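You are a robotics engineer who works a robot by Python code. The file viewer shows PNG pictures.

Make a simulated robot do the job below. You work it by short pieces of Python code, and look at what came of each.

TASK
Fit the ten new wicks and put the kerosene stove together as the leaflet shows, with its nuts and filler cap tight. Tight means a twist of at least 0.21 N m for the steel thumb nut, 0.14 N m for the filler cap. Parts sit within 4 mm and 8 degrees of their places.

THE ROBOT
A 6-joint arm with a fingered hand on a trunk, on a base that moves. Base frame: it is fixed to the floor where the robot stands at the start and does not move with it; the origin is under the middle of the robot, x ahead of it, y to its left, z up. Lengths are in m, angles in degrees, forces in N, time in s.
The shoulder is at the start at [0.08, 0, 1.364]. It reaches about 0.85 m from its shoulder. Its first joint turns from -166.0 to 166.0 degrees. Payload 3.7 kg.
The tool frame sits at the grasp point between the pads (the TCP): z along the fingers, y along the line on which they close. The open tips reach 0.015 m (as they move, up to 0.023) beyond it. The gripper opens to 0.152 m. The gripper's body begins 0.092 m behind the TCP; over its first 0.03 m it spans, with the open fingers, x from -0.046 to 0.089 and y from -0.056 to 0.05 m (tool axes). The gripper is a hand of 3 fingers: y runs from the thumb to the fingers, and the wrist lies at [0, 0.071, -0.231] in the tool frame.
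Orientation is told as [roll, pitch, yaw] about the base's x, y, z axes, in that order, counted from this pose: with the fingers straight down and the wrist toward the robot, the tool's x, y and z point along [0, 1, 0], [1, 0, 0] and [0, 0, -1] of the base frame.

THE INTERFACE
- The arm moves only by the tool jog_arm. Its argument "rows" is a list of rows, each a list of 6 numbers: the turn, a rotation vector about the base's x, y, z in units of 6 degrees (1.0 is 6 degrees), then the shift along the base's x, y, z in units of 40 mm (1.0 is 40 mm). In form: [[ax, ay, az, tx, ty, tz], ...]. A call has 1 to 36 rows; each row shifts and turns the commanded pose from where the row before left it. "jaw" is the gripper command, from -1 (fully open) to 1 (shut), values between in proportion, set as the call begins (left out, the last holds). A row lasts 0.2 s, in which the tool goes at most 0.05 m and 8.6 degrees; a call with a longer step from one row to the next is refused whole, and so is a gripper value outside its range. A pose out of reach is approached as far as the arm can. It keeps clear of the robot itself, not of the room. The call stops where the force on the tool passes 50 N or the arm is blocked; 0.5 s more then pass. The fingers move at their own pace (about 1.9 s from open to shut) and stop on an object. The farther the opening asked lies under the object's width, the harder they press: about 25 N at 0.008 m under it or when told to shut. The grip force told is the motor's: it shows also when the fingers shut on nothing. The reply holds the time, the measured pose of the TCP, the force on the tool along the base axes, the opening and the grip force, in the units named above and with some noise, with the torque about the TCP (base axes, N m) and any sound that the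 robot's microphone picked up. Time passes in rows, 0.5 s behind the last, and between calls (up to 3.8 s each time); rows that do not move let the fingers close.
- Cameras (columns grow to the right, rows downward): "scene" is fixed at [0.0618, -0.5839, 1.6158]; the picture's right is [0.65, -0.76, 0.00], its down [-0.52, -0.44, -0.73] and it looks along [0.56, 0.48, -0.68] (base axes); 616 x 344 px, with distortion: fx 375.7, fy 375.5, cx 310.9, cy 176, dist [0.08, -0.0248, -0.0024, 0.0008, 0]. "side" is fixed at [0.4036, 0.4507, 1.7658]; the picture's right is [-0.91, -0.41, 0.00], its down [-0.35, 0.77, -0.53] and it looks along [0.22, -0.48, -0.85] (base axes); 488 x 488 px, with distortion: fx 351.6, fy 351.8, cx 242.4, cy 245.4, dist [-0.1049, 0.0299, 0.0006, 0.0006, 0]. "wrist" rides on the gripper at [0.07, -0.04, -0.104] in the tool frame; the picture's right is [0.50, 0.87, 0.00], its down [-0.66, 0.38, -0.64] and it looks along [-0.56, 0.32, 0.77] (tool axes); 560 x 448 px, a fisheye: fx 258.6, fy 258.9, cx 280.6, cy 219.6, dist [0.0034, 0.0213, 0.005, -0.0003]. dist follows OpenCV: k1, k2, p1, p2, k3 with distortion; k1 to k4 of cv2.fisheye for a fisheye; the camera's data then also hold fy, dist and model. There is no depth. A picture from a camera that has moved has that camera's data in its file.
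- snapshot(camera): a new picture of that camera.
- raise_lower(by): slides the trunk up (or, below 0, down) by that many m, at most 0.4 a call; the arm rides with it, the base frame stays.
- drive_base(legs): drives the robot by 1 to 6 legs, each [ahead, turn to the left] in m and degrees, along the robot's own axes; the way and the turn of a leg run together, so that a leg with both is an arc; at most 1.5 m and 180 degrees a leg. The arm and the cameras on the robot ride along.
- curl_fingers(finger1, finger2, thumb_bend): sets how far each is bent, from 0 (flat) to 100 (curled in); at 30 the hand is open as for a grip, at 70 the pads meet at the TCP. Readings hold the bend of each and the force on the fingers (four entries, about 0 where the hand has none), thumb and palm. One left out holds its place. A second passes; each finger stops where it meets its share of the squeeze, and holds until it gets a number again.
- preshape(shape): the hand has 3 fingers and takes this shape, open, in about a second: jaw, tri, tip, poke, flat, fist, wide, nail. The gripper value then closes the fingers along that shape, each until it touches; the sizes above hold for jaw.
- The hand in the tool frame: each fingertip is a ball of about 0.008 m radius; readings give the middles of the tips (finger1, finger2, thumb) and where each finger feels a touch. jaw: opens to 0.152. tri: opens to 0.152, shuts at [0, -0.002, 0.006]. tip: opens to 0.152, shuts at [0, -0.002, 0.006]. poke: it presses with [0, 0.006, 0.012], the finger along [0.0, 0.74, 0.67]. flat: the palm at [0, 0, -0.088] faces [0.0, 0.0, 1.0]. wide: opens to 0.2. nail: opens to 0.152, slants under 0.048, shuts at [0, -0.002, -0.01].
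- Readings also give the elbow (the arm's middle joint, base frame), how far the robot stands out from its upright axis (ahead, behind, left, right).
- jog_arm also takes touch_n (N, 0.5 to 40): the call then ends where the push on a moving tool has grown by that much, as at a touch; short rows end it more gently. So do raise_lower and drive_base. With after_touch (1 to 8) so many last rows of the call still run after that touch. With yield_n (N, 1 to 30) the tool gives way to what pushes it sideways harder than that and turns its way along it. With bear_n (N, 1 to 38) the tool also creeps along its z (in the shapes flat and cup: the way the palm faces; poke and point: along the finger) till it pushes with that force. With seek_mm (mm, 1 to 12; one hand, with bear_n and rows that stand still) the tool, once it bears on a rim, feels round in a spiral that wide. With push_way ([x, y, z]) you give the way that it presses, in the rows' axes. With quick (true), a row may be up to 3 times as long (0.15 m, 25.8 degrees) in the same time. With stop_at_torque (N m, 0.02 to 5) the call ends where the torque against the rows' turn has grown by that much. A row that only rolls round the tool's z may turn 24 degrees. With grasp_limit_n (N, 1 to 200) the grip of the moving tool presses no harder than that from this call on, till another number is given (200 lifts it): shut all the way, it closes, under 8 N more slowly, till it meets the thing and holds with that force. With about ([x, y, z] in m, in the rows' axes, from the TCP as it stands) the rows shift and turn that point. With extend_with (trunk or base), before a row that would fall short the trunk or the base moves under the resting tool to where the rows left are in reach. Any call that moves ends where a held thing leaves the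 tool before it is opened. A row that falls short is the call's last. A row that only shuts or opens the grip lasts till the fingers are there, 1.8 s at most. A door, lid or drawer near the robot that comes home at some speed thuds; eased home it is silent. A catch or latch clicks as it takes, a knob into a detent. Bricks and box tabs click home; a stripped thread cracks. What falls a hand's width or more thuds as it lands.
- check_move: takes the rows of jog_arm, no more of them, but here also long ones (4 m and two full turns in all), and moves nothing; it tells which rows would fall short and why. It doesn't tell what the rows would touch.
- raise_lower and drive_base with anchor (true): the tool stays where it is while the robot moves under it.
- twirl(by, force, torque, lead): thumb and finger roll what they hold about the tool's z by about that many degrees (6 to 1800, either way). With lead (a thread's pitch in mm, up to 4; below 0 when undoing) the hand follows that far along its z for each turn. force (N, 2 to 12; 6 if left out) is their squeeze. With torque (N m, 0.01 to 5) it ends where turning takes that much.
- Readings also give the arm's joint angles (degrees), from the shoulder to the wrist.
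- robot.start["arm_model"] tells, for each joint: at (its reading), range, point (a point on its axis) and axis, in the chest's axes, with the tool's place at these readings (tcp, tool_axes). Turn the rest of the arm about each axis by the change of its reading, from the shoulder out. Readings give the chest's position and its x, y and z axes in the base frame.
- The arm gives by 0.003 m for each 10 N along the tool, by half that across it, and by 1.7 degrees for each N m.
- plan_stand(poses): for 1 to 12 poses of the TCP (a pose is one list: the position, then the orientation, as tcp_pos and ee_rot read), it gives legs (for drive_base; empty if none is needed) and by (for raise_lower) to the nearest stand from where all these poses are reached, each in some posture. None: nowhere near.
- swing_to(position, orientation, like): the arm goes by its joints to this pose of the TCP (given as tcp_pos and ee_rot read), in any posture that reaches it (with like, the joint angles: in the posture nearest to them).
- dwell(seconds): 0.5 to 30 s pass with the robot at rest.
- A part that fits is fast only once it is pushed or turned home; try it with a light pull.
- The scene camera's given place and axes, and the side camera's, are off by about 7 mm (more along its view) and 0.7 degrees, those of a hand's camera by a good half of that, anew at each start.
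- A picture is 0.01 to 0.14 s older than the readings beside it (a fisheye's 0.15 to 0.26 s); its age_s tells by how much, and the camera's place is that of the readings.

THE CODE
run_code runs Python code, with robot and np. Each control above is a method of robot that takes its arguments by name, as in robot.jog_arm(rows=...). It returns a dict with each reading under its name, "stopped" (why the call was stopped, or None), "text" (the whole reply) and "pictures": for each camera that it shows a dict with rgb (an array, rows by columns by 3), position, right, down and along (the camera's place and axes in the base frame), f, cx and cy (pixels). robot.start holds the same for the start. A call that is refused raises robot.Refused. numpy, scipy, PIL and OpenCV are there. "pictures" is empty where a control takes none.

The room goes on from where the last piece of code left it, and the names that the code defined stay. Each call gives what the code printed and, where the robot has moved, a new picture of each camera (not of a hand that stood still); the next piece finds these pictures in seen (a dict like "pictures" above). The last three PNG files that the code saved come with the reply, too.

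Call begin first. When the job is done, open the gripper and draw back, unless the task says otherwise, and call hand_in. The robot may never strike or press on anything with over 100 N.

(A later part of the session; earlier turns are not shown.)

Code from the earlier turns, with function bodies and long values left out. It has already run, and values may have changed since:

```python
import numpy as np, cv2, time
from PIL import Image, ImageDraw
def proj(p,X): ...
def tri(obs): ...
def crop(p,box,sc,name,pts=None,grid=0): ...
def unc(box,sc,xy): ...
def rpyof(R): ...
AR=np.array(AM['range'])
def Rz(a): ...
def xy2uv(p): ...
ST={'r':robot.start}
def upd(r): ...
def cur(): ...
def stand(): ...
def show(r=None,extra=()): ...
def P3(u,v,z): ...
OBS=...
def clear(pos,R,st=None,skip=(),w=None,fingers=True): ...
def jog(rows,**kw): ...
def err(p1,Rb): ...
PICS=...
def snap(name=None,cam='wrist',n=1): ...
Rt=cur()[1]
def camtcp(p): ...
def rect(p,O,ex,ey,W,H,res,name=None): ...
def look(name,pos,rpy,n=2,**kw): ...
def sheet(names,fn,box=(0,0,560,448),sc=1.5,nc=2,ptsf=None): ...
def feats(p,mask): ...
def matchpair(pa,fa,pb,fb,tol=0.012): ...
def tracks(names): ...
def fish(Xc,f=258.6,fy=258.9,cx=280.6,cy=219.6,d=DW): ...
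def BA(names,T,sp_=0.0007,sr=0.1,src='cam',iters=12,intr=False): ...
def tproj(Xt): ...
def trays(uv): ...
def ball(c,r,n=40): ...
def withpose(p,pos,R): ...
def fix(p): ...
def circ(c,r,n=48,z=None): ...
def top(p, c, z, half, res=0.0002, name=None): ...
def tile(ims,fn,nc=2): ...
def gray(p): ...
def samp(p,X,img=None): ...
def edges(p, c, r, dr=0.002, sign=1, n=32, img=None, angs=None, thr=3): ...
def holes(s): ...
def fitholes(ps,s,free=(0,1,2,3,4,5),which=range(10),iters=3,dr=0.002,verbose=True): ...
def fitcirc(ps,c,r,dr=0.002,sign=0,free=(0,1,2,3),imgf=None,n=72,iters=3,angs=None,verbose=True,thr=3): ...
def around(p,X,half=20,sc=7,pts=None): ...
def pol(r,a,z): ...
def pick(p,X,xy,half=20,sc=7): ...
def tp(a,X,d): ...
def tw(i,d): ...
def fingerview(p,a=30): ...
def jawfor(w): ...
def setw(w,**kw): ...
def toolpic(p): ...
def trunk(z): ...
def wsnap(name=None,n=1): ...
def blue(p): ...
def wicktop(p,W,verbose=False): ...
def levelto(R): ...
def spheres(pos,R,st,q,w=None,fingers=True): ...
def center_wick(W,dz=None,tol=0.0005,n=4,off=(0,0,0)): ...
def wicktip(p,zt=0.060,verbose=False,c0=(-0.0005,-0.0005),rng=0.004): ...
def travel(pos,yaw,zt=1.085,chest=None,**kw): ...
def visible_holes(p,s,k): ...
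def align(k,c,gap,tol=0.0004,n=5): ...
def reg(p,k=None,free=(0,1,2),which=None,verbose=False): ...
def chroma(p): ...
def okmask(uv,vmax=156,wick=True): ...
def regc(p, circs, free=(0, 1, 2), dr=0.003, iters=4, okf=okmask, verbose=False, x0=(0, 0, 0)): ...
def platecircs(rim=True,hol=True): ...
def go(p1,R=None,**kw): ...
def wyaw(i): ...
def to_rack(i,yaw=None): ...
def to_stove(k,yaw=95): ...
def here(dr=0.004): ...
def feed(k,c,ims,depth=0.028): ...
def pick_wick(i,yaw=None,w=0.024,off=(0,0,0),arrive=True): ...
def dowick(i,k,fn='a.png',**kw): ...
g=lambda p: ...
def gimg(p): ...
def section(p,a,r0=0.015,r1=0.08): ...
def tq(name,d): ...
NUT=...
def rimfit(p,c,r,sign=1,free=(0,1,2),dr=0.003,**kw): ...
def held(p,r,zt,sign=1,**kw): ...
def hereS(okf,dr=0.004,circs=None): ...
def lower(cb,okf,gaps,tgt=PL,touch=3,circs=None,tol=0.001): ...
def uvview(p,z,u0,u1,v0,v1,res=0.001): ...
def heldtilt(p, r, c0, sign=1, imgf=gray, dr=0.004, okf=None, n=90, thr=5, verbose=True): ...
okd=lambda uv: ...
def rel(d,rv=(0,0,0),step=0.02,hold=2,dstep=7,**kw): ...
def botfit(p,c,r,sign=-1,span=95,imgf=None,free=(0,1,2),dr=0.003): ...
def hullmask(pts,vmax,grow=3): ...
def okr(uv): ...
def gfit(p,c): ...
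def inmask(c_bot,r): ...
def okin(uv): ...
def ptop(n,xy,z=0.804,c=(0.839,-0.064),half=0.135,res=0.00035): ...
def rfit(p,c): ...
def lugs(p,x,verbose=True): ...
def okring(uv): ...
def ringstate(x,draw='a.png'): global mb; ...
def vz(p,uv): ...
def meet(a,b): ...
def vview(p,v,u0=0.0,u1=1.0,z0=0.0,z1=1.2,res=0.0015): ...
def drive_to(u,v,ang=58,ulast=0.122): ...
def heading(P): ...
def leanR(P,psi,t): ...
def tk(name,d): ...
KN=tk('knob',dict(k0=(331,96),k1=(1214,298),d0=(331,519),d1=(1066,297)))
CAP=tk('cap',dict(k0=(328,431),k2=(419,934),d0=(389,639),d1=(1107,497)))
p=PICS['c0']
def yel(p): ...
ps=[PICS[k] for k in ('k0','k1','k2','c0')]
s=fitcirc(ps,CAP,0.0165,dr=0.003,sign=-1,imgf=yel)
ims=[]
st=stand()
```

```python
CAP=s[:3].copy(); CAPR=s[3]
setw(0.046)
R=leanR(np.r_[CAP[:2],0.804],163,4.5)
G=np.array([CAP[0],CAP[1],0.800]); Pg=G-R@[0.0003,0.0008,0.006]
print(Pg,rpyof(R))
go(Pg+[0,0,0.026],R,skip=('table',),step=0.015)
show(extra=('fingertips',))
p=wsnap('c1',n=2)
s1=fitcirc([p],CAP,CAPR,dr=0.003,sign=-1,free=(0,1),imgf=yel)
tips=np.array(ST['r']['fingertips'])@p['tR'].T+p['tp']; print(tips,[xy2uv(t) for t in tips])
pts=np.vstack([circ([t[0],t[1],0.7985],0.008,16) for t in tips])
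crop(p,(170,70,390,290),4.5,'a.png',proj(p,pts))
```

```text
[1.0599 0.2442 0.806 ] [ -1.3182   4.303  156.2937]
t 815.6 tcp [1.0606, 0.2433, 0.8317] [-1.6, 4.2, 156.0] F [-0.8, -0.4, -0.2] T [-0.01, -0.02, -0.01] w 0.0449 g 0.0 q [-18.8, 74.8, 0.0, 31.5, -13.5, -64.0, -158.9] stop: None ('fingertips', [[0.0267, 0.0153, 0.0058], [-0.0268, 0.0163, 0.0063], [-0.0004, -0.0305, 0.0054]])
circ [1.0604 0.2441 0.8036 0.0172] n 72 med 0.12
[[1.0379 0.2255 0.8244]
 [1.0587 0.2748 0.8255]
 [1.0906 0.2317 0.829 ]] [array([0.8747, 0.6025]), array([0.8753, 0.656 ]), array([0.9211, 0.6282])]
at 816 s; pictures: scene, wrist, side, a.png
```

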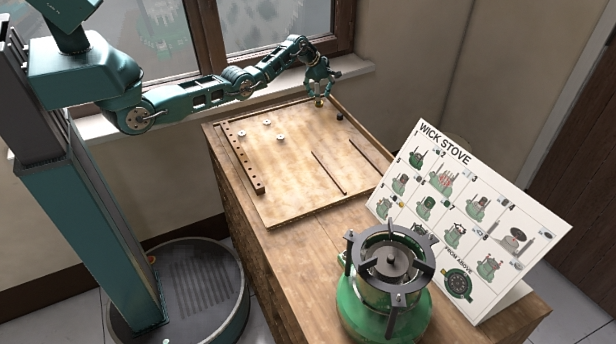

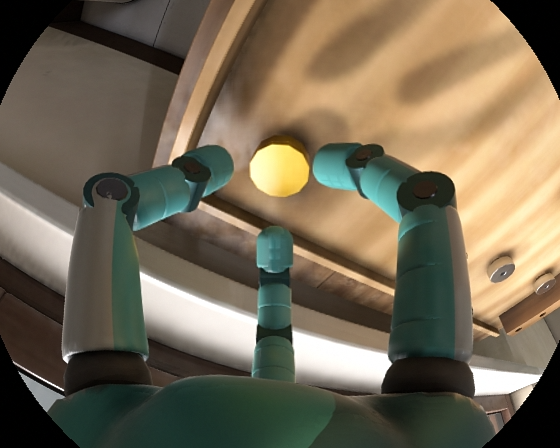

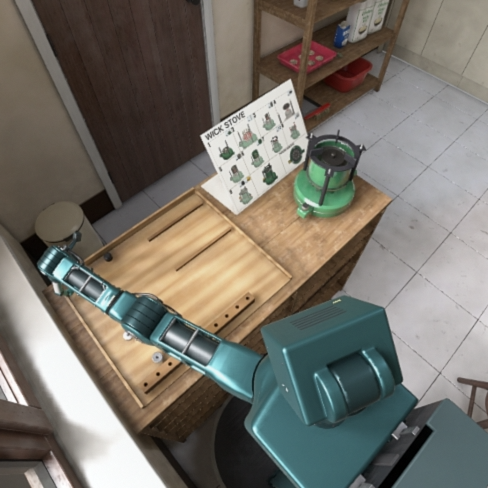

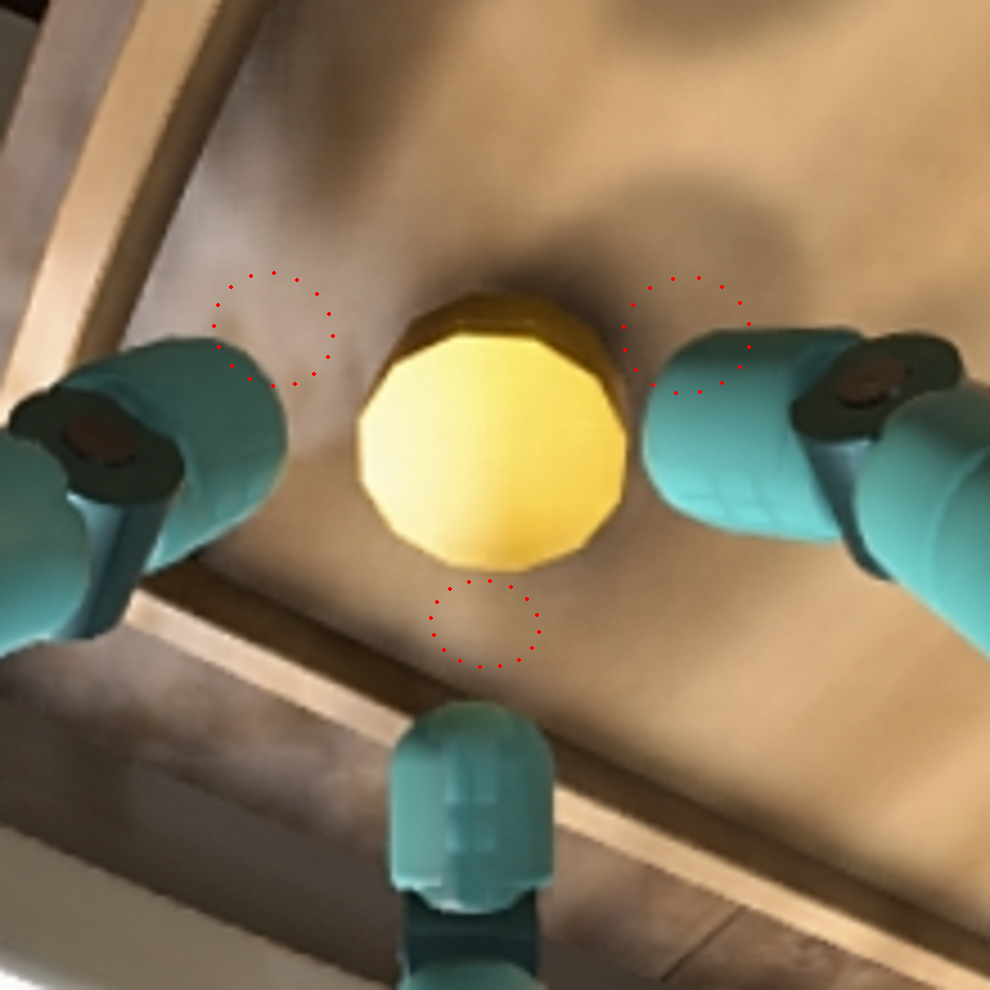

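```python
r=rel([-0.0015,0,-0.030],step=0.005,touch_n=2.5,hold=0); show()
if r['stopped']: r=rel([0,0,0.0015],hold=2); show()
p=wsnap('c2'); 
r=jog([[0]*6],jaw=1,grasp_limit_n=8); r=upd(robot.dwell(seconds=0.5)); show(extra=('finger forces','mean force','fingertips'))
p2=wsnap('c3')
tile([crop(p,(190,100,370,280),3,None),crop(p2,(190,100,370,280),3,None)],'a.png')
```

```text
t 817.7 tcp [1.0586, 0.2451, 0.8062] [-1.6, 4.2, 156.0] F [0.3, -0.5, -0.2] T [0.02, 0.0, -0.03] w 0.0452 g 0.0 q [-18.9, 72.5, 0.0, 31.0, -14.0, -61.4, -158.0] stop: stopped in row 7: the force on the tool changed by as much as was asked; the commanded pose now lies on the row's line, as far along as the tool got
t 818.3 tcp [1.0592, 0.2449, 0.8078] [-1.6, 4.2, 156.0] F [-1.2, -0.3, 0.4] T [0.01, -0.01, 0.02] w 0.0452 g 0.1 q [-18.9, 72.5, 0.0, 31.4, -14.0, -61.8, -158.1] stop: None
t 819.9 tcp [1.0593, 0.2448, 0.8078] [-1.6, 4.2, 156.0] F [1.0, -0.8, -0.1] T [-0.01, 0.01, 0.02] w 0.0299 g 5.5 q [-18.9, 72.5, 0.0, 31.4, -14.0, -61.8, -158.1] stop: None ('finger forces', [5.1, 5.4, 0.0, 0.0, 5.5, 0.0]) ('mean force', [0.05, -0.09, -0.2]) ('fingertips', [[0.0201, 0.0119, 0.0059], [-0.02, 0.0116, 0.006], [0.0003, -0.0238, 0.0062]])
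at 820 s; pictures: scene, wrist, side, a.png
```

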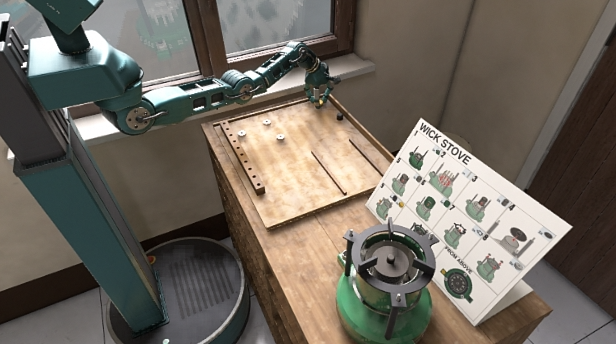

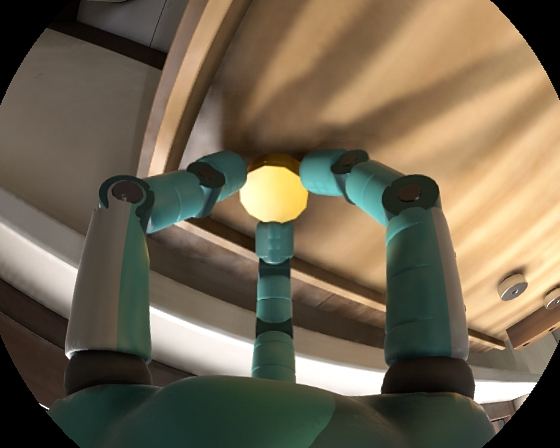

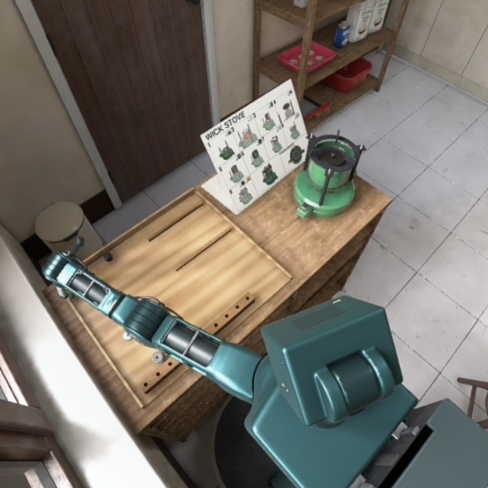

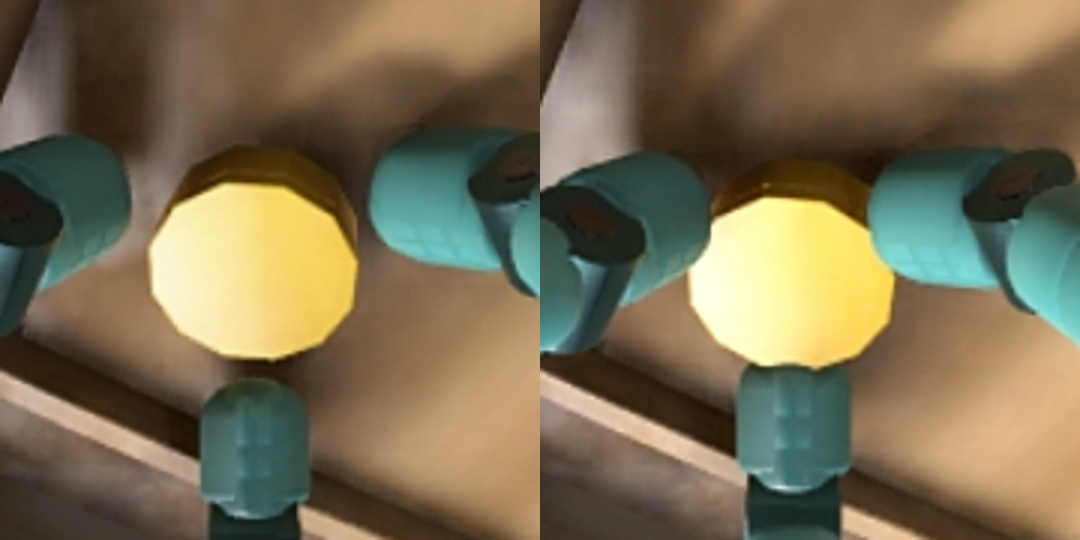

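```python
r=rel([-0.004,0,0.007],step=0.004,hold=3); show(extra=('finger forces',))
p3=wsnap('c4')
r=rel([-0.04,-0.005,0.0],step=0.015,hold=3); show(extra=('finger forces',))
p4=wsnap('c5')
tile([crop(q,(220,130,330,240),4,None) for q in (PICS['c3'],p3,p4)],'a.png',3)
```

```text
t 821.4 tcp [1.0561, 0.2451, 0.8147] [-1.6, 4.2, 156.0] F [-0.9, -0.3, 0.4] T [-0.04, -0.01, -0.02] w 0.0302 g 5.6 q [-18.9, 71.4, 0.0, 35.3, -13.6, -64.5, -158.9] stop: None ('finger forces', [5.0, 5.4, 0.0, 0.1, 5.5, 0.1])
t 823.1 tcp [1.0141, 0.2403, 0.8155] [-1.6, 4.2, 156.0] F [0.5, 0.5, 0.0] T [-0.01, -0.03, 0.0] w 0.0314 g 7.6 q [-18.0, 60.1, 0.0, 61.5, -11.9, -78.8, -163.1] stop: None ('finger forces', [7.2, 7.3, 0.1, 0.0, 7.7, 0.1])
at 823 s; pictures: scene, wrist, side, a.png
```

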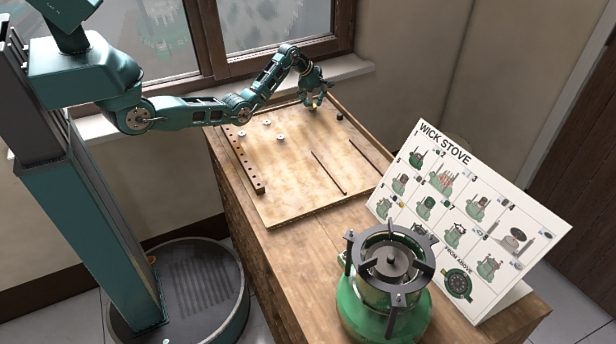

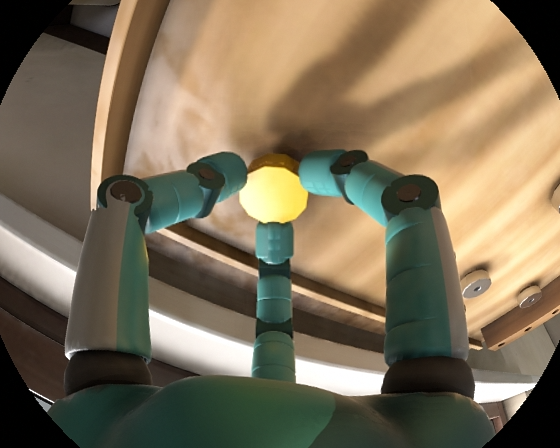

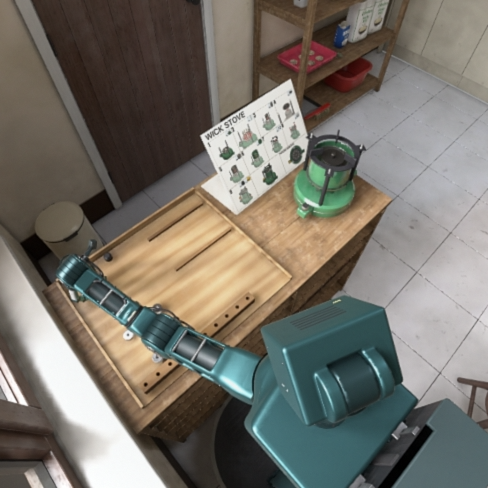

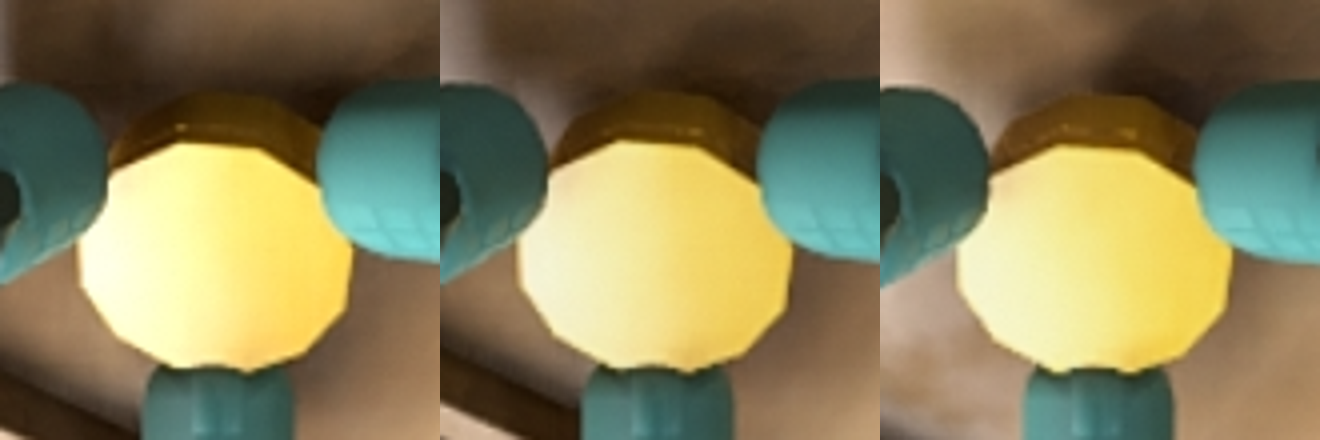

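```python
p0,Rc=cur(); st=stand()
for uvt in ((0.64,0.24),(0.65,0.32),(0.66,0.28)):
  for cz in (1.07,1.15,1.25):
    P=P3(*uvt,0.808); dy=heading(P)-heading(p0)-10
    m,c,k,q=clear(P,Rz(dy)@Rc,[st[0],st[1],st[2],cz],skip=('table',)); print(uvt,cz,round(dy),round(m),round(c,3),k,q.round())
print(OBS)
```

```text
(0.64, 0.24) 1.07 -51 3 -0.041 rack:5 [  20.   36.    0.  117.  -22. -112. -164.]
(0.64, 0.24) 1.15 -51 14 0.003 rack:5 [  20.   26.    0.  113.  -21.  -98. -158.]
(0.64, 0.24) 1.25 -51 20 0.058 rack:16 [  20.   17.    0.  103.  -21.  -80. -152.]
(0.65, 0.32) 1.07 -41 1 -0.043 rack:5 [  10.   34.    0.  122.  -23. -114. -165.]
(0.65, 0.32) 1.15 -41 13 0.003 rack:5 [  10.   23.    0.  118.  -21. -100. -159.]
(0.65, 0.32) 1.25 -41 20 0.059 rack:6 [  10.   14.    0.  107.  -21.  -82. -152.]
(0.66, 0.28) 1.07 -46 4 -0.05 rack:5 [  15.   36.    0.  117.  -22. -111. -164.]
(0.66, 0.28) 1.15 -46 14 -0.004 rack:5 [  15.   26.    0.  113.  -20.  -98. -158.]
(0.66, 0.28) 1.25 -46 20 0.058 rack:6 [  15.   17.    0.  102.  -21.  -80. -152.]
{'stove': (np.float64(0.4899746237381479), np.float64(-0.41905763738555873), 0.076, 0.912), 'pA': (np.float64(0.478), np.float64(-0.3258), 0.0075, 1.006), 'pB': (np.float64(0.5768), np.float64(-0.4557), 0.0075, 1.006), 'pC': (np.float64(0.4152), np.float64(-0.4759), 0.0075, 1.006), 'tank': (np.float64(0.4899746237381479), np.float64(-0.41905763738555873), 0.108, 0.85), 'stove2': (np.float64(0.4899746237381479), np.float64(-0.41905763738555873), 0.037, 0.986), 'stove3': (np.float64(0.4899746237381479), np.float64(-0.41905763738555873), 0.054, 0.969), 'stove4': (np.float64(0.4899746237381479), np.float64(-0.41905763738555873), 0.069, 0.976), 'ring2': (np.float64(0.4899746237381479), np.float64(-0.41905763738555873), 0.083, 0.991), 'fin37_45':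 (np.float64(0.5258421989496194), np.float64(-0.39188196722915897), 0.006, 1.016), 'fin37_60': (np.float64(0.5377980573534431), np.float64(-0.382823410510359), 0.006, 1.016), 'fin37_75': (np.float64(0.549753915757267), np.float64(-0.3737648537915591), 0.006, 1.016), 'fin157_45': (np.float64(0.4485060154121033), np.float64(-0.4015832411584753), 0.006, 1.016), 'fin157_60': (np.float64(0.43468314597008845), np.float64(-0.39575844241611424), 0.006, 1.016), 'fin157_75': (np.float64(0.42086027652807356), np.float64(-0.3899336436737531), 0.006, 1.016), 'fin277_45': (np.float64(0.4955756568527209), np.float64(-0.4637077037690419), 0.006, 1.016), 'fin277_60': (np.float64(0.49744266789091196), np.float64(-0.478591059230203), 0.006, 1.016), 'fin277_75': (np.float64(0.499309678929103), np.float64(-0.49347441469136405), 0.006, 1.016)}
at 823 s; pictures: none, as the robot has not moved
```

```python
p0,Rc=cur()
go(P3(0.79,0.56,0.83),Rz(-12)@Rc,skip=('table',),step=0.02,dstep=4)
r=upd(robot.raise_lower(by=0.17,anchor=True)); show(extra=('finger forces','chest position'))
Pt=P3(0.645,0.235,0.83); Rt=Rz(-52)@Rc
go(P3(0.76,0.43,0.832),Rz(-30)@Rc,skip=('table',),step=0.025,dstep=5,hold=0)
go(Pt,Rt,skip=('table',),step=0.025,dstep=5); show(extra=('finger forces','chest position'))
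```

```text
Traceback (most recent call last):
  File "code96", line 2, in <module>
    go(P3(0.79,0.56,0.83),Rz(-12)@Rc,skip=('table',),step=0.02,dstep=4)
    ~~^^^^^^^^^^^^^^^^^^^^^^^^^^^^^^^^^^^^^^^^^^^^^^^^^^^^^^^^^^^^^^^^^
RuntimeError: path: margin 9.7 clear -0.048 rack:4 jump 5
at 823 s; pictures: none, as the robot has not moved
```

```python
st=stand(); p0,Rc=cur()
for cz in (1.12,1.15,1.18,1.2,1.25): print(cz,clear(p0,Rc,[st[0],st[1],st[2],cz],skip=('table',)), clear(P3(0.79,0.56,0.83),Rz(-12)@Rc,[st[0],st[1],st[2],cz],skip=('table',))[:3])
r=upd(robot.raise_lower(by=0.11,anchor=True)); show(extra=('finger forces','chest position'))
```

```text
1.12 (np.float64(9.983147172463276), 0.023304637540627116, 'rack:4', array([ -17.896 ,   55.9935,    0.    ,   59.7418,  -12.0911,  -73.0971, -162.0169])) (np.float64(14.598613598493017), -0.02517181987195244, 'rack:4')
1.15 (np.float64(10.989893880916156), 0.043167707778849096, 'rack:4', array([ -17.896 ,   54.0558,    0.    ,   57.1967,  -12.4207,  -68.7164, -161.0101])) (np.float64(16.001595857206013), -0.007806616755031123, 'rack:4')
1.18 (np.float64(12.184491102039118), 0.0657261889773127, 'rack:4', array([ -17.896 ,   52.609 ,    0.    ,   53.6523,  -12.9016,  -63.8463, -159.8155])) (np.float64(17.51604513539806), 0.01236913063036775, 'rack:4')
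1.2 (np.float64(13.127043312271041), 0.06631067807500647, 'sill:22', array([ -17.896 ,   51.976 ,    0.    ,   50.617 ,  -13.3435,  -60.2737, -158.873 ])) (np.float64(18.598301651775756), 0.02706624664982786, 'rack:4')
1.25 (np.float64(16.455669895885762), 0.06631067807500647, 'sill:22', array([ -17.896 ,   52.1319,    0.    ,   39.4201,  -15.2651,  -49.5716, -155.5443])) (np.float64(21.641714215852744), 0.06726620662335017, 'rack:4')
t 825.4 tcp [1.0144, 0.2404, 0.8151] [-1.6, 4.2, 156.0] F [-0.5, -0.6, -0.2] T [-0.01, -0.01, 0.03] w 0.0314 g 7.9 q [-18.1, 52.9, 0.0, 52.4, -13.2, -62.9, -159.4] stop: None ('finger forces', [7.3, 7.4, 0.0, 0.0, 7.9, 0.0]) ('chest position', [0.3064, 0.3537, 1.1829])
at 825 s; pictures: scene, wrist, side
```

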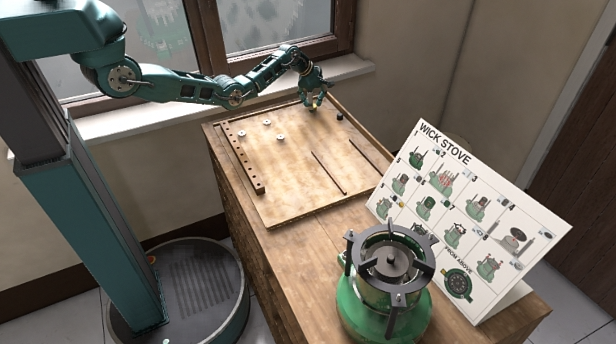

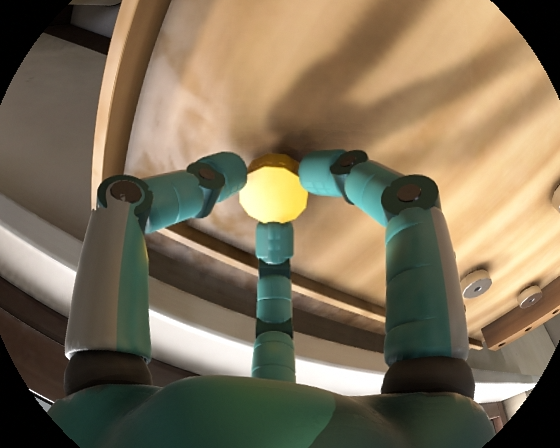

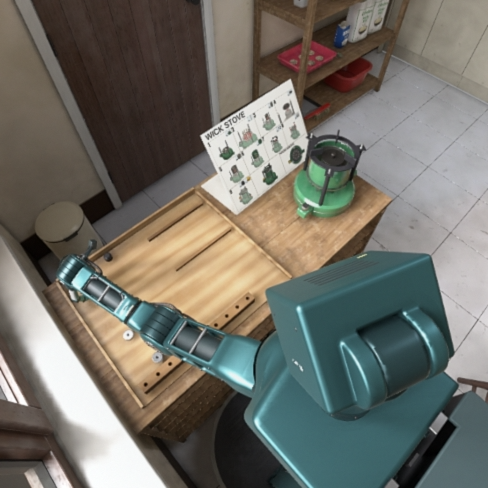

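```python
go(P3(0.80,0.56,0.83),Rz(-12)@Rc,skip=('table',),step=0.02,dstep=4)
r=upd(robot.raise_lower(by=0.07,anchor=True))
Pt=P3(0.645,0.235,0.825); Rt=Rz(-52)@Rc
go(P3(0.76,0.43,0.832),Rz(-30)@Rc,skip=('table',),step=0.025,dstep=5,hold=0)
go(Pt,Rt,skip=('table',),step=0.025,dstep=5); show(extra=('finger forces','chest position'))
r=rel([0,0,-0.022],step=0.005,touch_n=2.5,hold=0); show()
```

```text
t 833.7 tcp [0.6858, -0.0232, 0.8252] [-1.5, 4.3, 103.8] F [-0.8, -1.4, 0.4] T [-0.01, -0.01, -0.02] w 0.0312 g 8.0 q [19.9, 18.8, 0.0, 103.5, -21.4, -82.9, -151.6] stop: None ('finger forces', [6.9, 7.4, 0.0, 0.1, 7.9, 0.0]) ('chest position', [0.3073, 0.3543, 1.2525])
t 835.6 tcp [0.686, -0.0279, 0.8067] [-1.6, 4.3, 103.8] F [0.5, -0.3, 1.0] T [-0.01, -0.02, -0.03] w 0.0313 g 8.0 q [20.2, 17.8, 0.0, 100.6, -21.4, -79.2, -150.5] stop: stopped in row 5: the force on the tool changed by as much as was asked; the commanded pose now lies on the row's line, as far along as the tool got
at 836 s; pictures: scene, wrist, side
```

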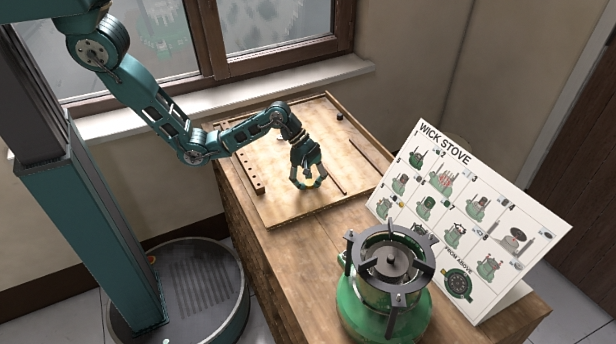

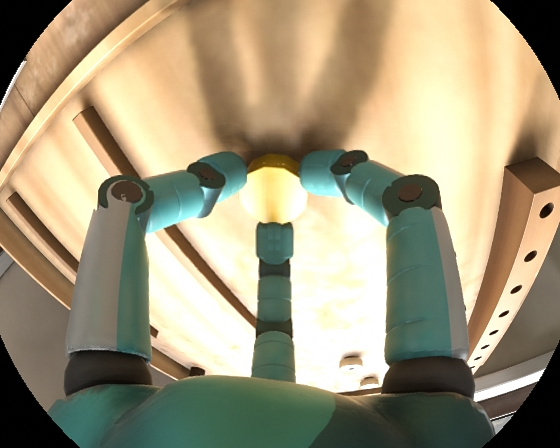

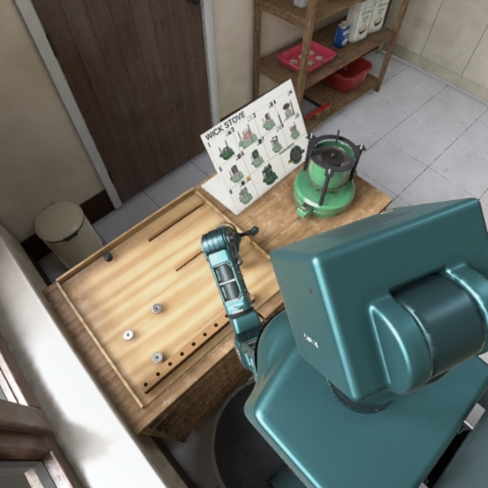

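```python
setw(0.05); r=rel([0,0,0.05],step=0.012); p=wsnap('c6')
s1=fitcirc([p],np.r_[p['tp'][:2],0.8036],CAPR,dr=0.004,sign=0,free=(0,1),imgf=blue); CAP2=s1[:3]; print(xy2uv(CAP2))
crop(p,(200,80,360,240),4,'a.png',proj(p,circ(CAP2,CAPR,24)))
st=stand()
for cz in (1.04,1.07,1.10):
    out=[]
    for t in (7,8,9,10,11,12):
        P=P3(0.933,0.508,0.808); R=leanR(P,163,t); m,c,k,q=clear(P,R,[st[0],st[1],st[2],cz],skip=('table',),w=0.04)
        out.append('%d:%.0f/%s'%(t,m,'-' if q is None else int(q[3])))
    print(cz,out,round(c,3),k)
P=P3(0.85,0.50,0.89); go(P,leanR(P,160,9),hold=0)
r=upd(robot.raise_lower(by=-0.17,anchor=True)); show(extra=('chest position',))
```

```text
circ [ 0.6861 -0.0262  0.8036  0.0172] n 70 med 0.207
[0.6447 0.2361]
1.04 ['7:-99/-', '8:-99/-', '9:15/25', '10:14/30', '11:14/35', '12:14/38'] 0.037 rack:4
1.07 ['7:-99/-', '8:-99/-', '9:16/21', '10:16/28', '11:15/33', '12:15/36'] 0.052 rack:4
1.1 ['7:-99/-', '8:-99/-', '9:-99/-', '10:18/23', '11:17/29', '12:16/33'] 0.073 rack:4
t 843.8 tcp [0.977, 0.1369, 0.8894] [-3.1, 8.3, 142.8] F [-0.4, 0.1, -0.3] T [0.03, 0.04, 0.0] w 0.0498 g 0.0 q [-8.9, 60.6, 0.0, 74.6, -14.4, -88.4, -162.3] stop: None ('chest position', [0.3068, 0.3546, 1.0838])
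at 844 s; pictures: scene, wrist, side, a.png
```

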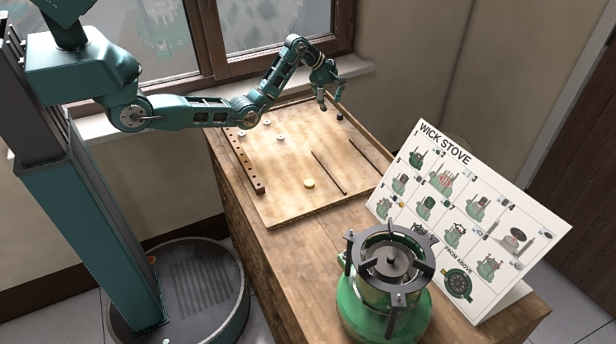

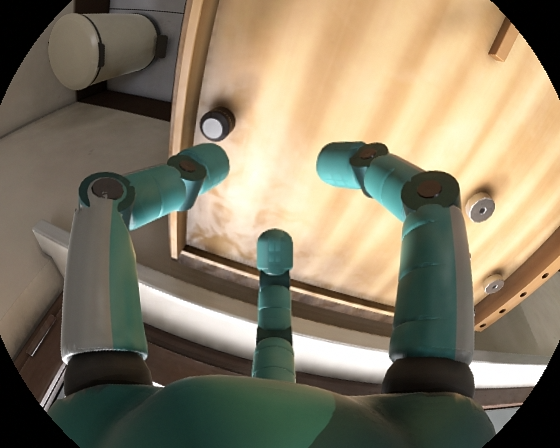

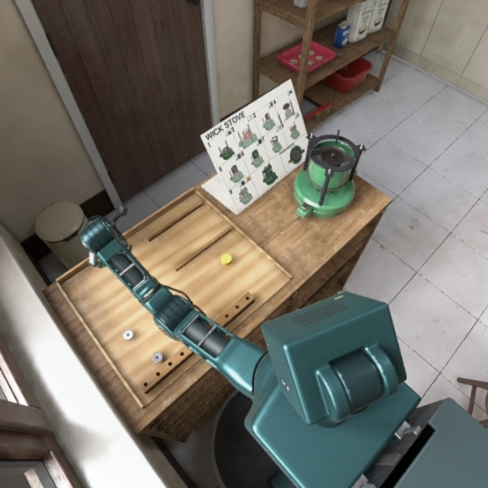

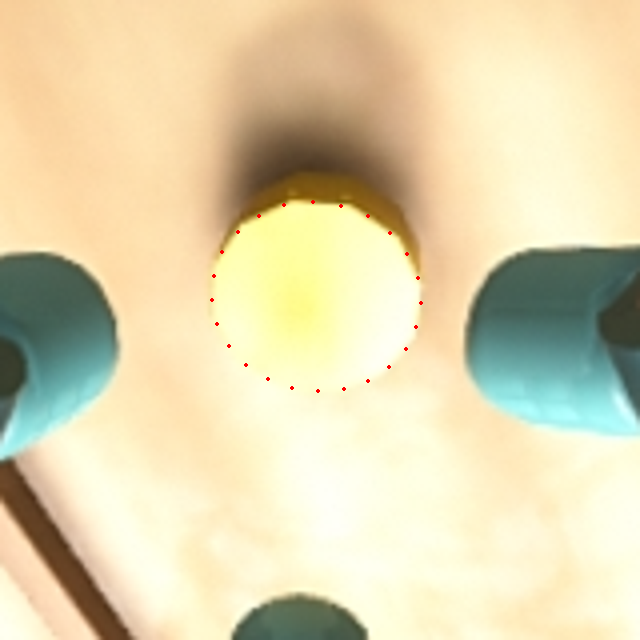

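```python
p=wsnap('k3',n=2); print(ST['r']['bend'],ST['r']['fingertips'])
r=upd(robot.curl_fingers(thumb_bend=30)); print(r['text'])
P=P3(0.92,0.508,0.868); go(P,leanR(P,163,10.5),step=0.02); show(extra=('chest position','fingertips'))
p2=wsnap('k4',n=2)
ps=[PICS[k] for k in ('k0','k1','k3','k4')]
s=fitcirc(ps,KN,0.009,dr=0.002,sign=-1); 
ims=[]
wall=np.array([P3(0.939,v,z) for v in np.linspace(0.46,0.56,21) for z in (0.7895,0.822)])
for q in ps:
    u,v=proj(q,s[:3])[0].astype(int); ims.append(crop(q,(u-50,v-50,u+50,v+50),5,None,np.vstack([proj(q,circ(s[:3],s[3],16)),proj(q,circ(s[:3],0.0125,24,z=0.7895)),proj(q,wall)])))
tile(ims,'a.png')
```

```text
[57.0, 57.0, 57.0] [[0.0285, 0.0158, 0.0055], [-0.0286, 0.017, 0.0064], [-0.0003, -0.0334, 0.0062]]
time: 845.0
tcp_pos: [0.9768, 0.137, 0.8891]
ee_rot: [-3.2, 8.5, 142.8]
contact_force: [0.7, -1.2, -0.1]
mean force: [-0.02, -0.09, 0.05]
torque: [-0.02, 0.02, -0.01]
gripper_width: 0.0644
grasp_force: 0.1
shape: fingers
bend: [57.0, 57.0, 46.0]
finger forces: [0.0, 0.1, 0.0, 0.0, 0.0, 0.0]
fingertips: [[0.0285, 0.0158, 0.0055], [-0.0286, 0.017, 0.0064], [0.0, -0.0576, 0.0071]]
joint angles: [-8.9, 60.5, 0.0, 74.6, -14.4, -88.4, -162.3]
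elbow: [0.685, 0.2455, 0.9445]
trunk travel left (down, up): [-0.442, 0.398]
robot x, y, heading: [0.3129, 0.3544, -23.4]
stands out: [0.777, 0.268, 0.304, 0.304]
chest position: [0.3068, 0.3546, 1.0839]
chest axes: [[0.9175, -0.3977, -0.0001], [0.3977, 0.9175, 0.0], [0.0001, 0.0, 1.0]]
t 846.9 tcp [1.0427, 0.1229, 0.8701] [-2.9, 10.1, 145.4] F [-0.8, -0.2, 0.2] T [-0.02, -0.02, -0.04] w 0.0736 g 0.0 q [-8.9, 70.7, 0.0, 44.7, -14.3, -67.1, -159.4] stop: None ('chest position', [0.3068, 0.3546, 1.0839]) ('fingertips', [[0.0285, 0.0158, 0.0055], [-0.0286, 0.017, 0.0064], [0.0007, -0.0683, 0.0082]])
circ [1.038  0.1217 0.8111 0.0084] n 288 med 0.253
at 847 s; pictures: scene, wrist, side, a.png
```

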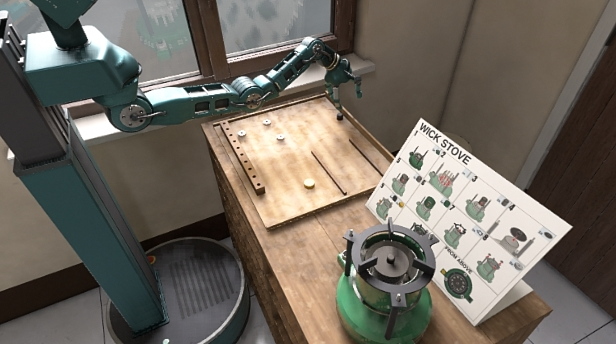

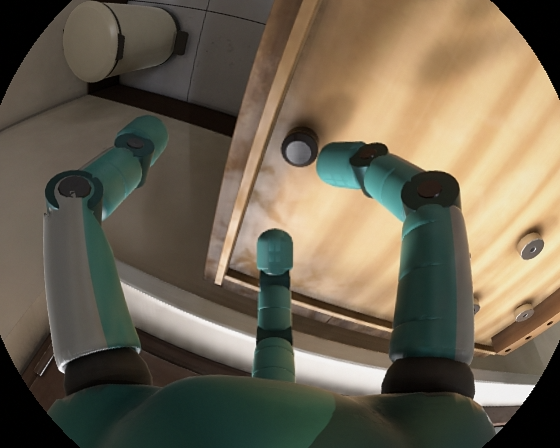

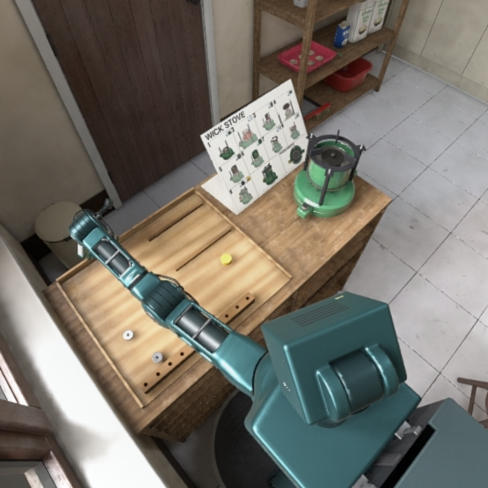

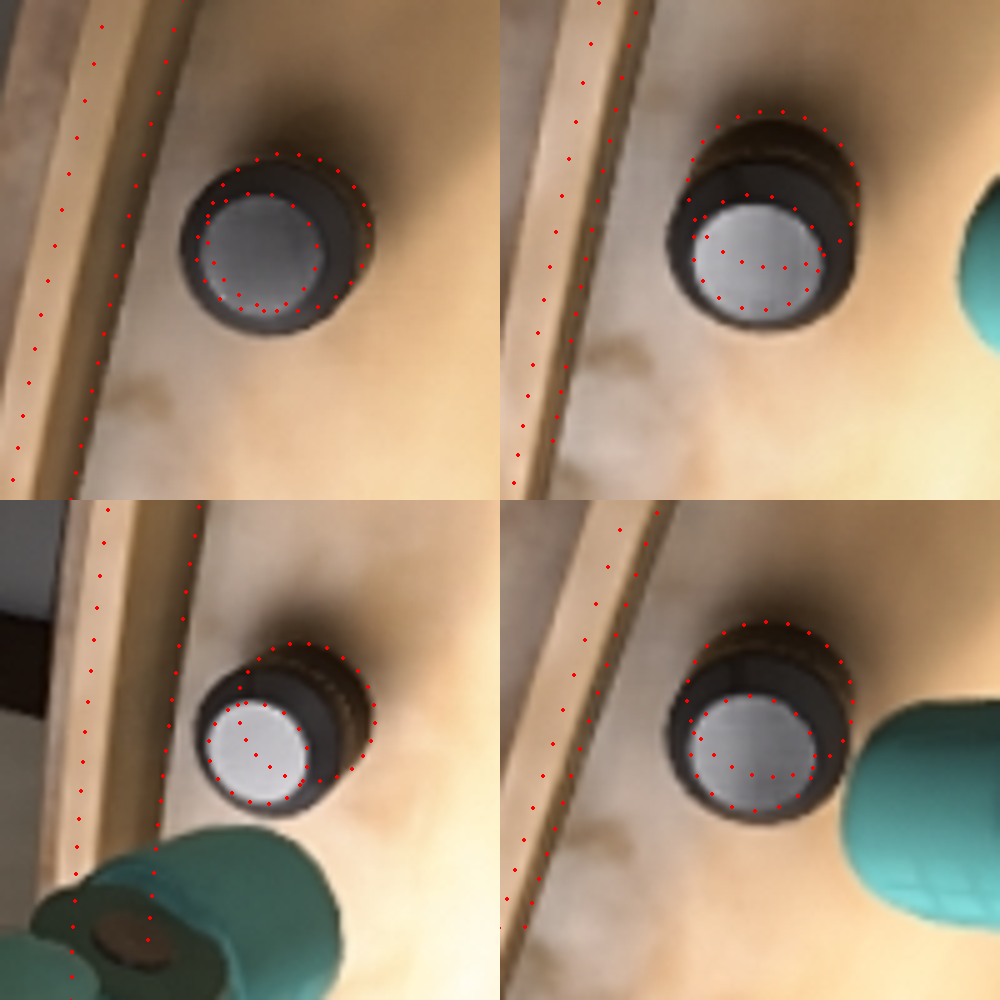

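```python
KN=s[:3].copy(); s4=fitcirc([PICS['k4']],KN,0.0084,dr=0.002,sign=-1,free=(0,1)); KN=s4[:3]; print(xy2uv(KN))
r=upd(robot.curl_fingers(thumb_bend=30)); print(r['bend'],r['fingertips'])
_,R=cur(); 
Pg=np.r_[KN[:2],0.8005]-R@[0,0.0113+0.006,0.006]
for rr in (0.033,0.0225):
    for sx in (1,-1):
        b=Pg+R@[sx*0.866*rr,0.5*rr,0.006]; print(rr,xy2uv(b),b[2].round(4),np.linalg.norm((b-KN)[:2]).round(4))
print(xy2uv(Pg),Pg,clear(Pg,R,skip=('table',)))
go(Pg+[0,0,0.028],R,skip=('table',),step=0.012); show(extra=('fingertips',))
p=wsnap('k5',n=2); s5=fitcirc([p],KN,0.0084,dr=0.002,sign=-1,free=(0,1))
tips=np.array(ST['r']['fingertips'])@p['tR'].T+p['tp']; print(tips,[xy2uv(t) for t in tips])
pts=np.vstack([circ([t[0],t[1],t[2]-0.028],0.008,16) for t in tips])
crop(p,(130,70,390,290),4,'a.png',proj(p,pts))
```

```text
circ [1.038  0.1216 0.8111 0.0084] n 72 med 0.105
[0.9143 0.5064]
[57.0, 57.0, 46.0] [[0.0285, 0.0158, 0.0055], [-0.0286, 0.017, 0.0064], [-0.0001, -0.0745, 0.0084]]
0.033 [0.9092 0.4783] 0.7992 0.0286
0.033 [0.9209 0.5341] 0.8021 0.0285
0.0225 [0.9161 0.486 ] 0.8006 0.0204
0.0225 [0.9241 0.5241] 0.8025 0.0203
[0.9298 0.5027] [1.051  0.1122 0.8094] (np.float64(15.206326807687475), 0.06890170458986417, 'rack:4', array([  -8.0651,   69.6669,    0.    ,   33.5281,  -15.2585,  -55.1504, -156.7937]))
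t 849.9 tcp [1.0531, 0.112, 0.8354] [-2.9, 10.1, 145.4] F [0.8, 0.3, -0.8] T [0.03, 0.02, 0.0] w 0.0899 g 0.0 q [-8.1, 72.2, 0.0, 33.5, -14.9, -57.6, -157.5] stop: None ('fingertips', [[0.0285, 0.0158, 0.0055], [-0.0286, 0.017, 0.0064], [-0.0006, -0.0848, 0.0058]])
circ [1.0382 0.1208 0.8111 0.0084] n 72 med 0.088
[[1.0265 0.0958 0.8239]
 [1.0576 0.1436 0.8257]
 [1.1243 0.0636 0.8427]] [array([0.9134, 0.4781]), array([0.924 , 0.5342]), array([1.0161, 0.4855])]
at 850 s; pictures: scene, wrist, side, a.png
```

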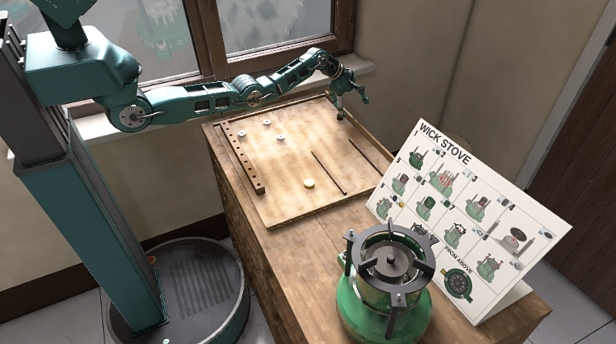

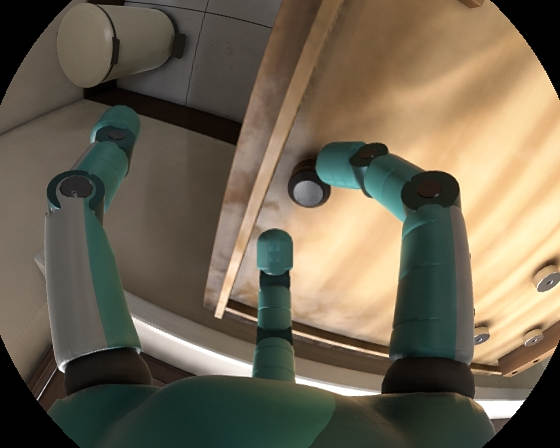

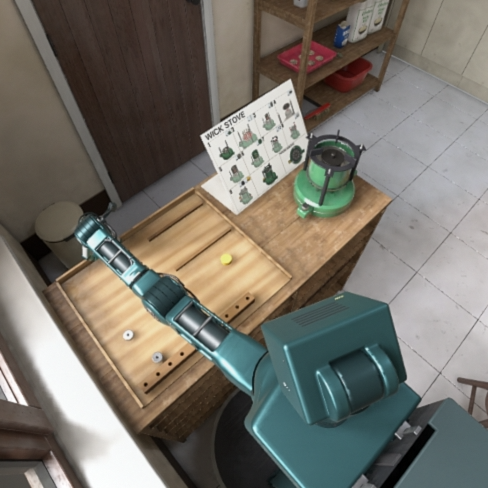

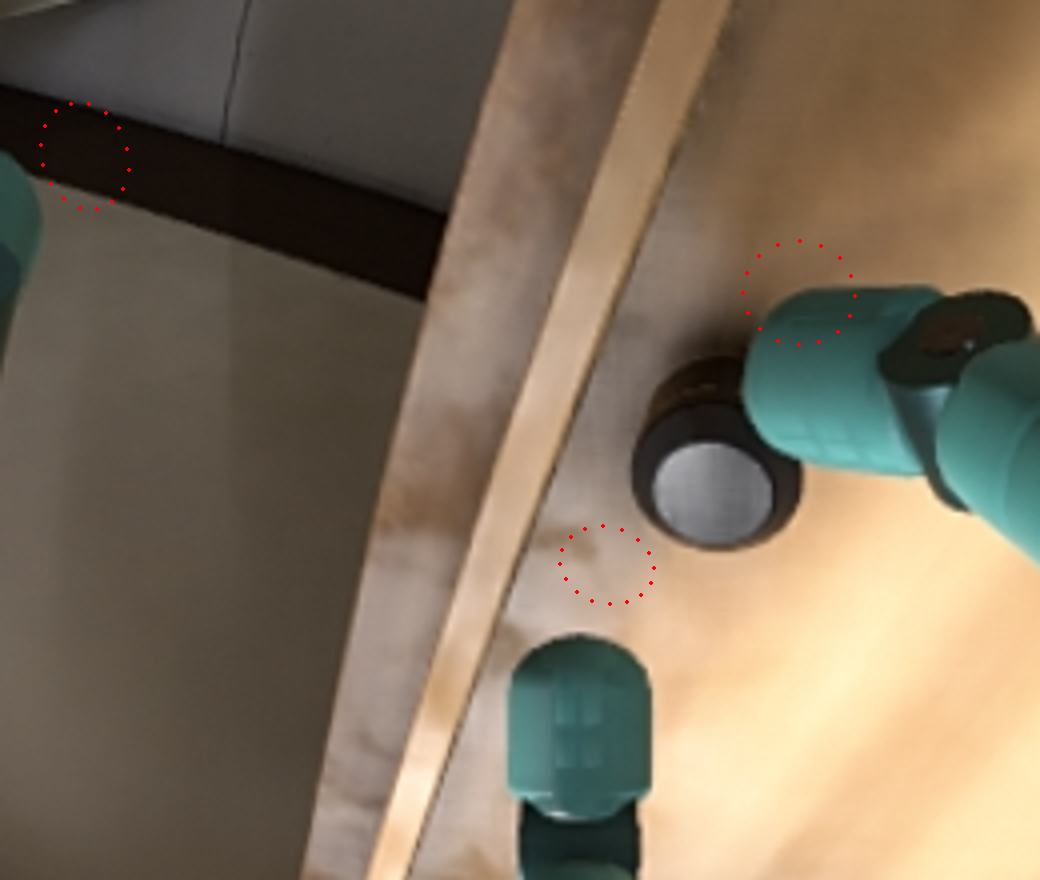

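```python
r=rel(P3(-0.002,0,-0.0235),step=0.005,touch_n=2.5,hold=2); show()
r=upd(robot.curl_fingers(finger1=61,finger2=61)); r=upd(robot.dwell(seconds=0.6)); show(extra=('fingertips','bend','finger forces'))
p=wsnap('k6'); tips=np.array(ST['r']['fingertips'])@p['tR'].T+p['tp']; print(tips,[xy2uv(t) for t in tips],np.linalg.norm((tips-KN)[:,:2],axis=1))
crop(p,(200,120,360,280),5,'a.png')
```

```text
t 851.4 tcp [1.0509, 0.1096, 0.8099] [-2.9, 10.1, 145.4] F [0.4, 0.3, -0.1] T [0.0, 0.0, 0.01] w 0.0963 g 0.0 q [-7.9, 70.0, 0.0, 33.2, -15.2, -55.2, -156.9] stop: None
t 852.9 tcp [1.0509, 0.1096, 0.8102] [-2.9, 10.1, 145.4] F [0.2, -0.7, -0.2] T [0.01, 0.03, 0.03] w 0.0923 g 0.0 q [-7.9, 70.0, 0.0, 33.3, -15.2, -55.2, -157.0] stop: None ('fingertips', [[0.0228, 0.013, 0.0065], [-0.0234, 0.0133, 0.0061], [-0.001, -0.0908, 0.0037]]) ('bend', [61.0, 61.0, 30.0]) ('finger forces', [0.0, 0.0, 0.0, 0.1, 0.1, 0.0])
[[1.0306 0.0998 0.8006]
 [1.0562 0.1382 0.8033]
 [1.1276 0.0617 0.8228]] [array([0.9157, 0.4834]), array([0.9247, 0.5287]), array([1.0199, 0.485 ])] [0.023  0.0246 0.1078]
at 853 s; pictures: scene, wrist, side, a.png
```

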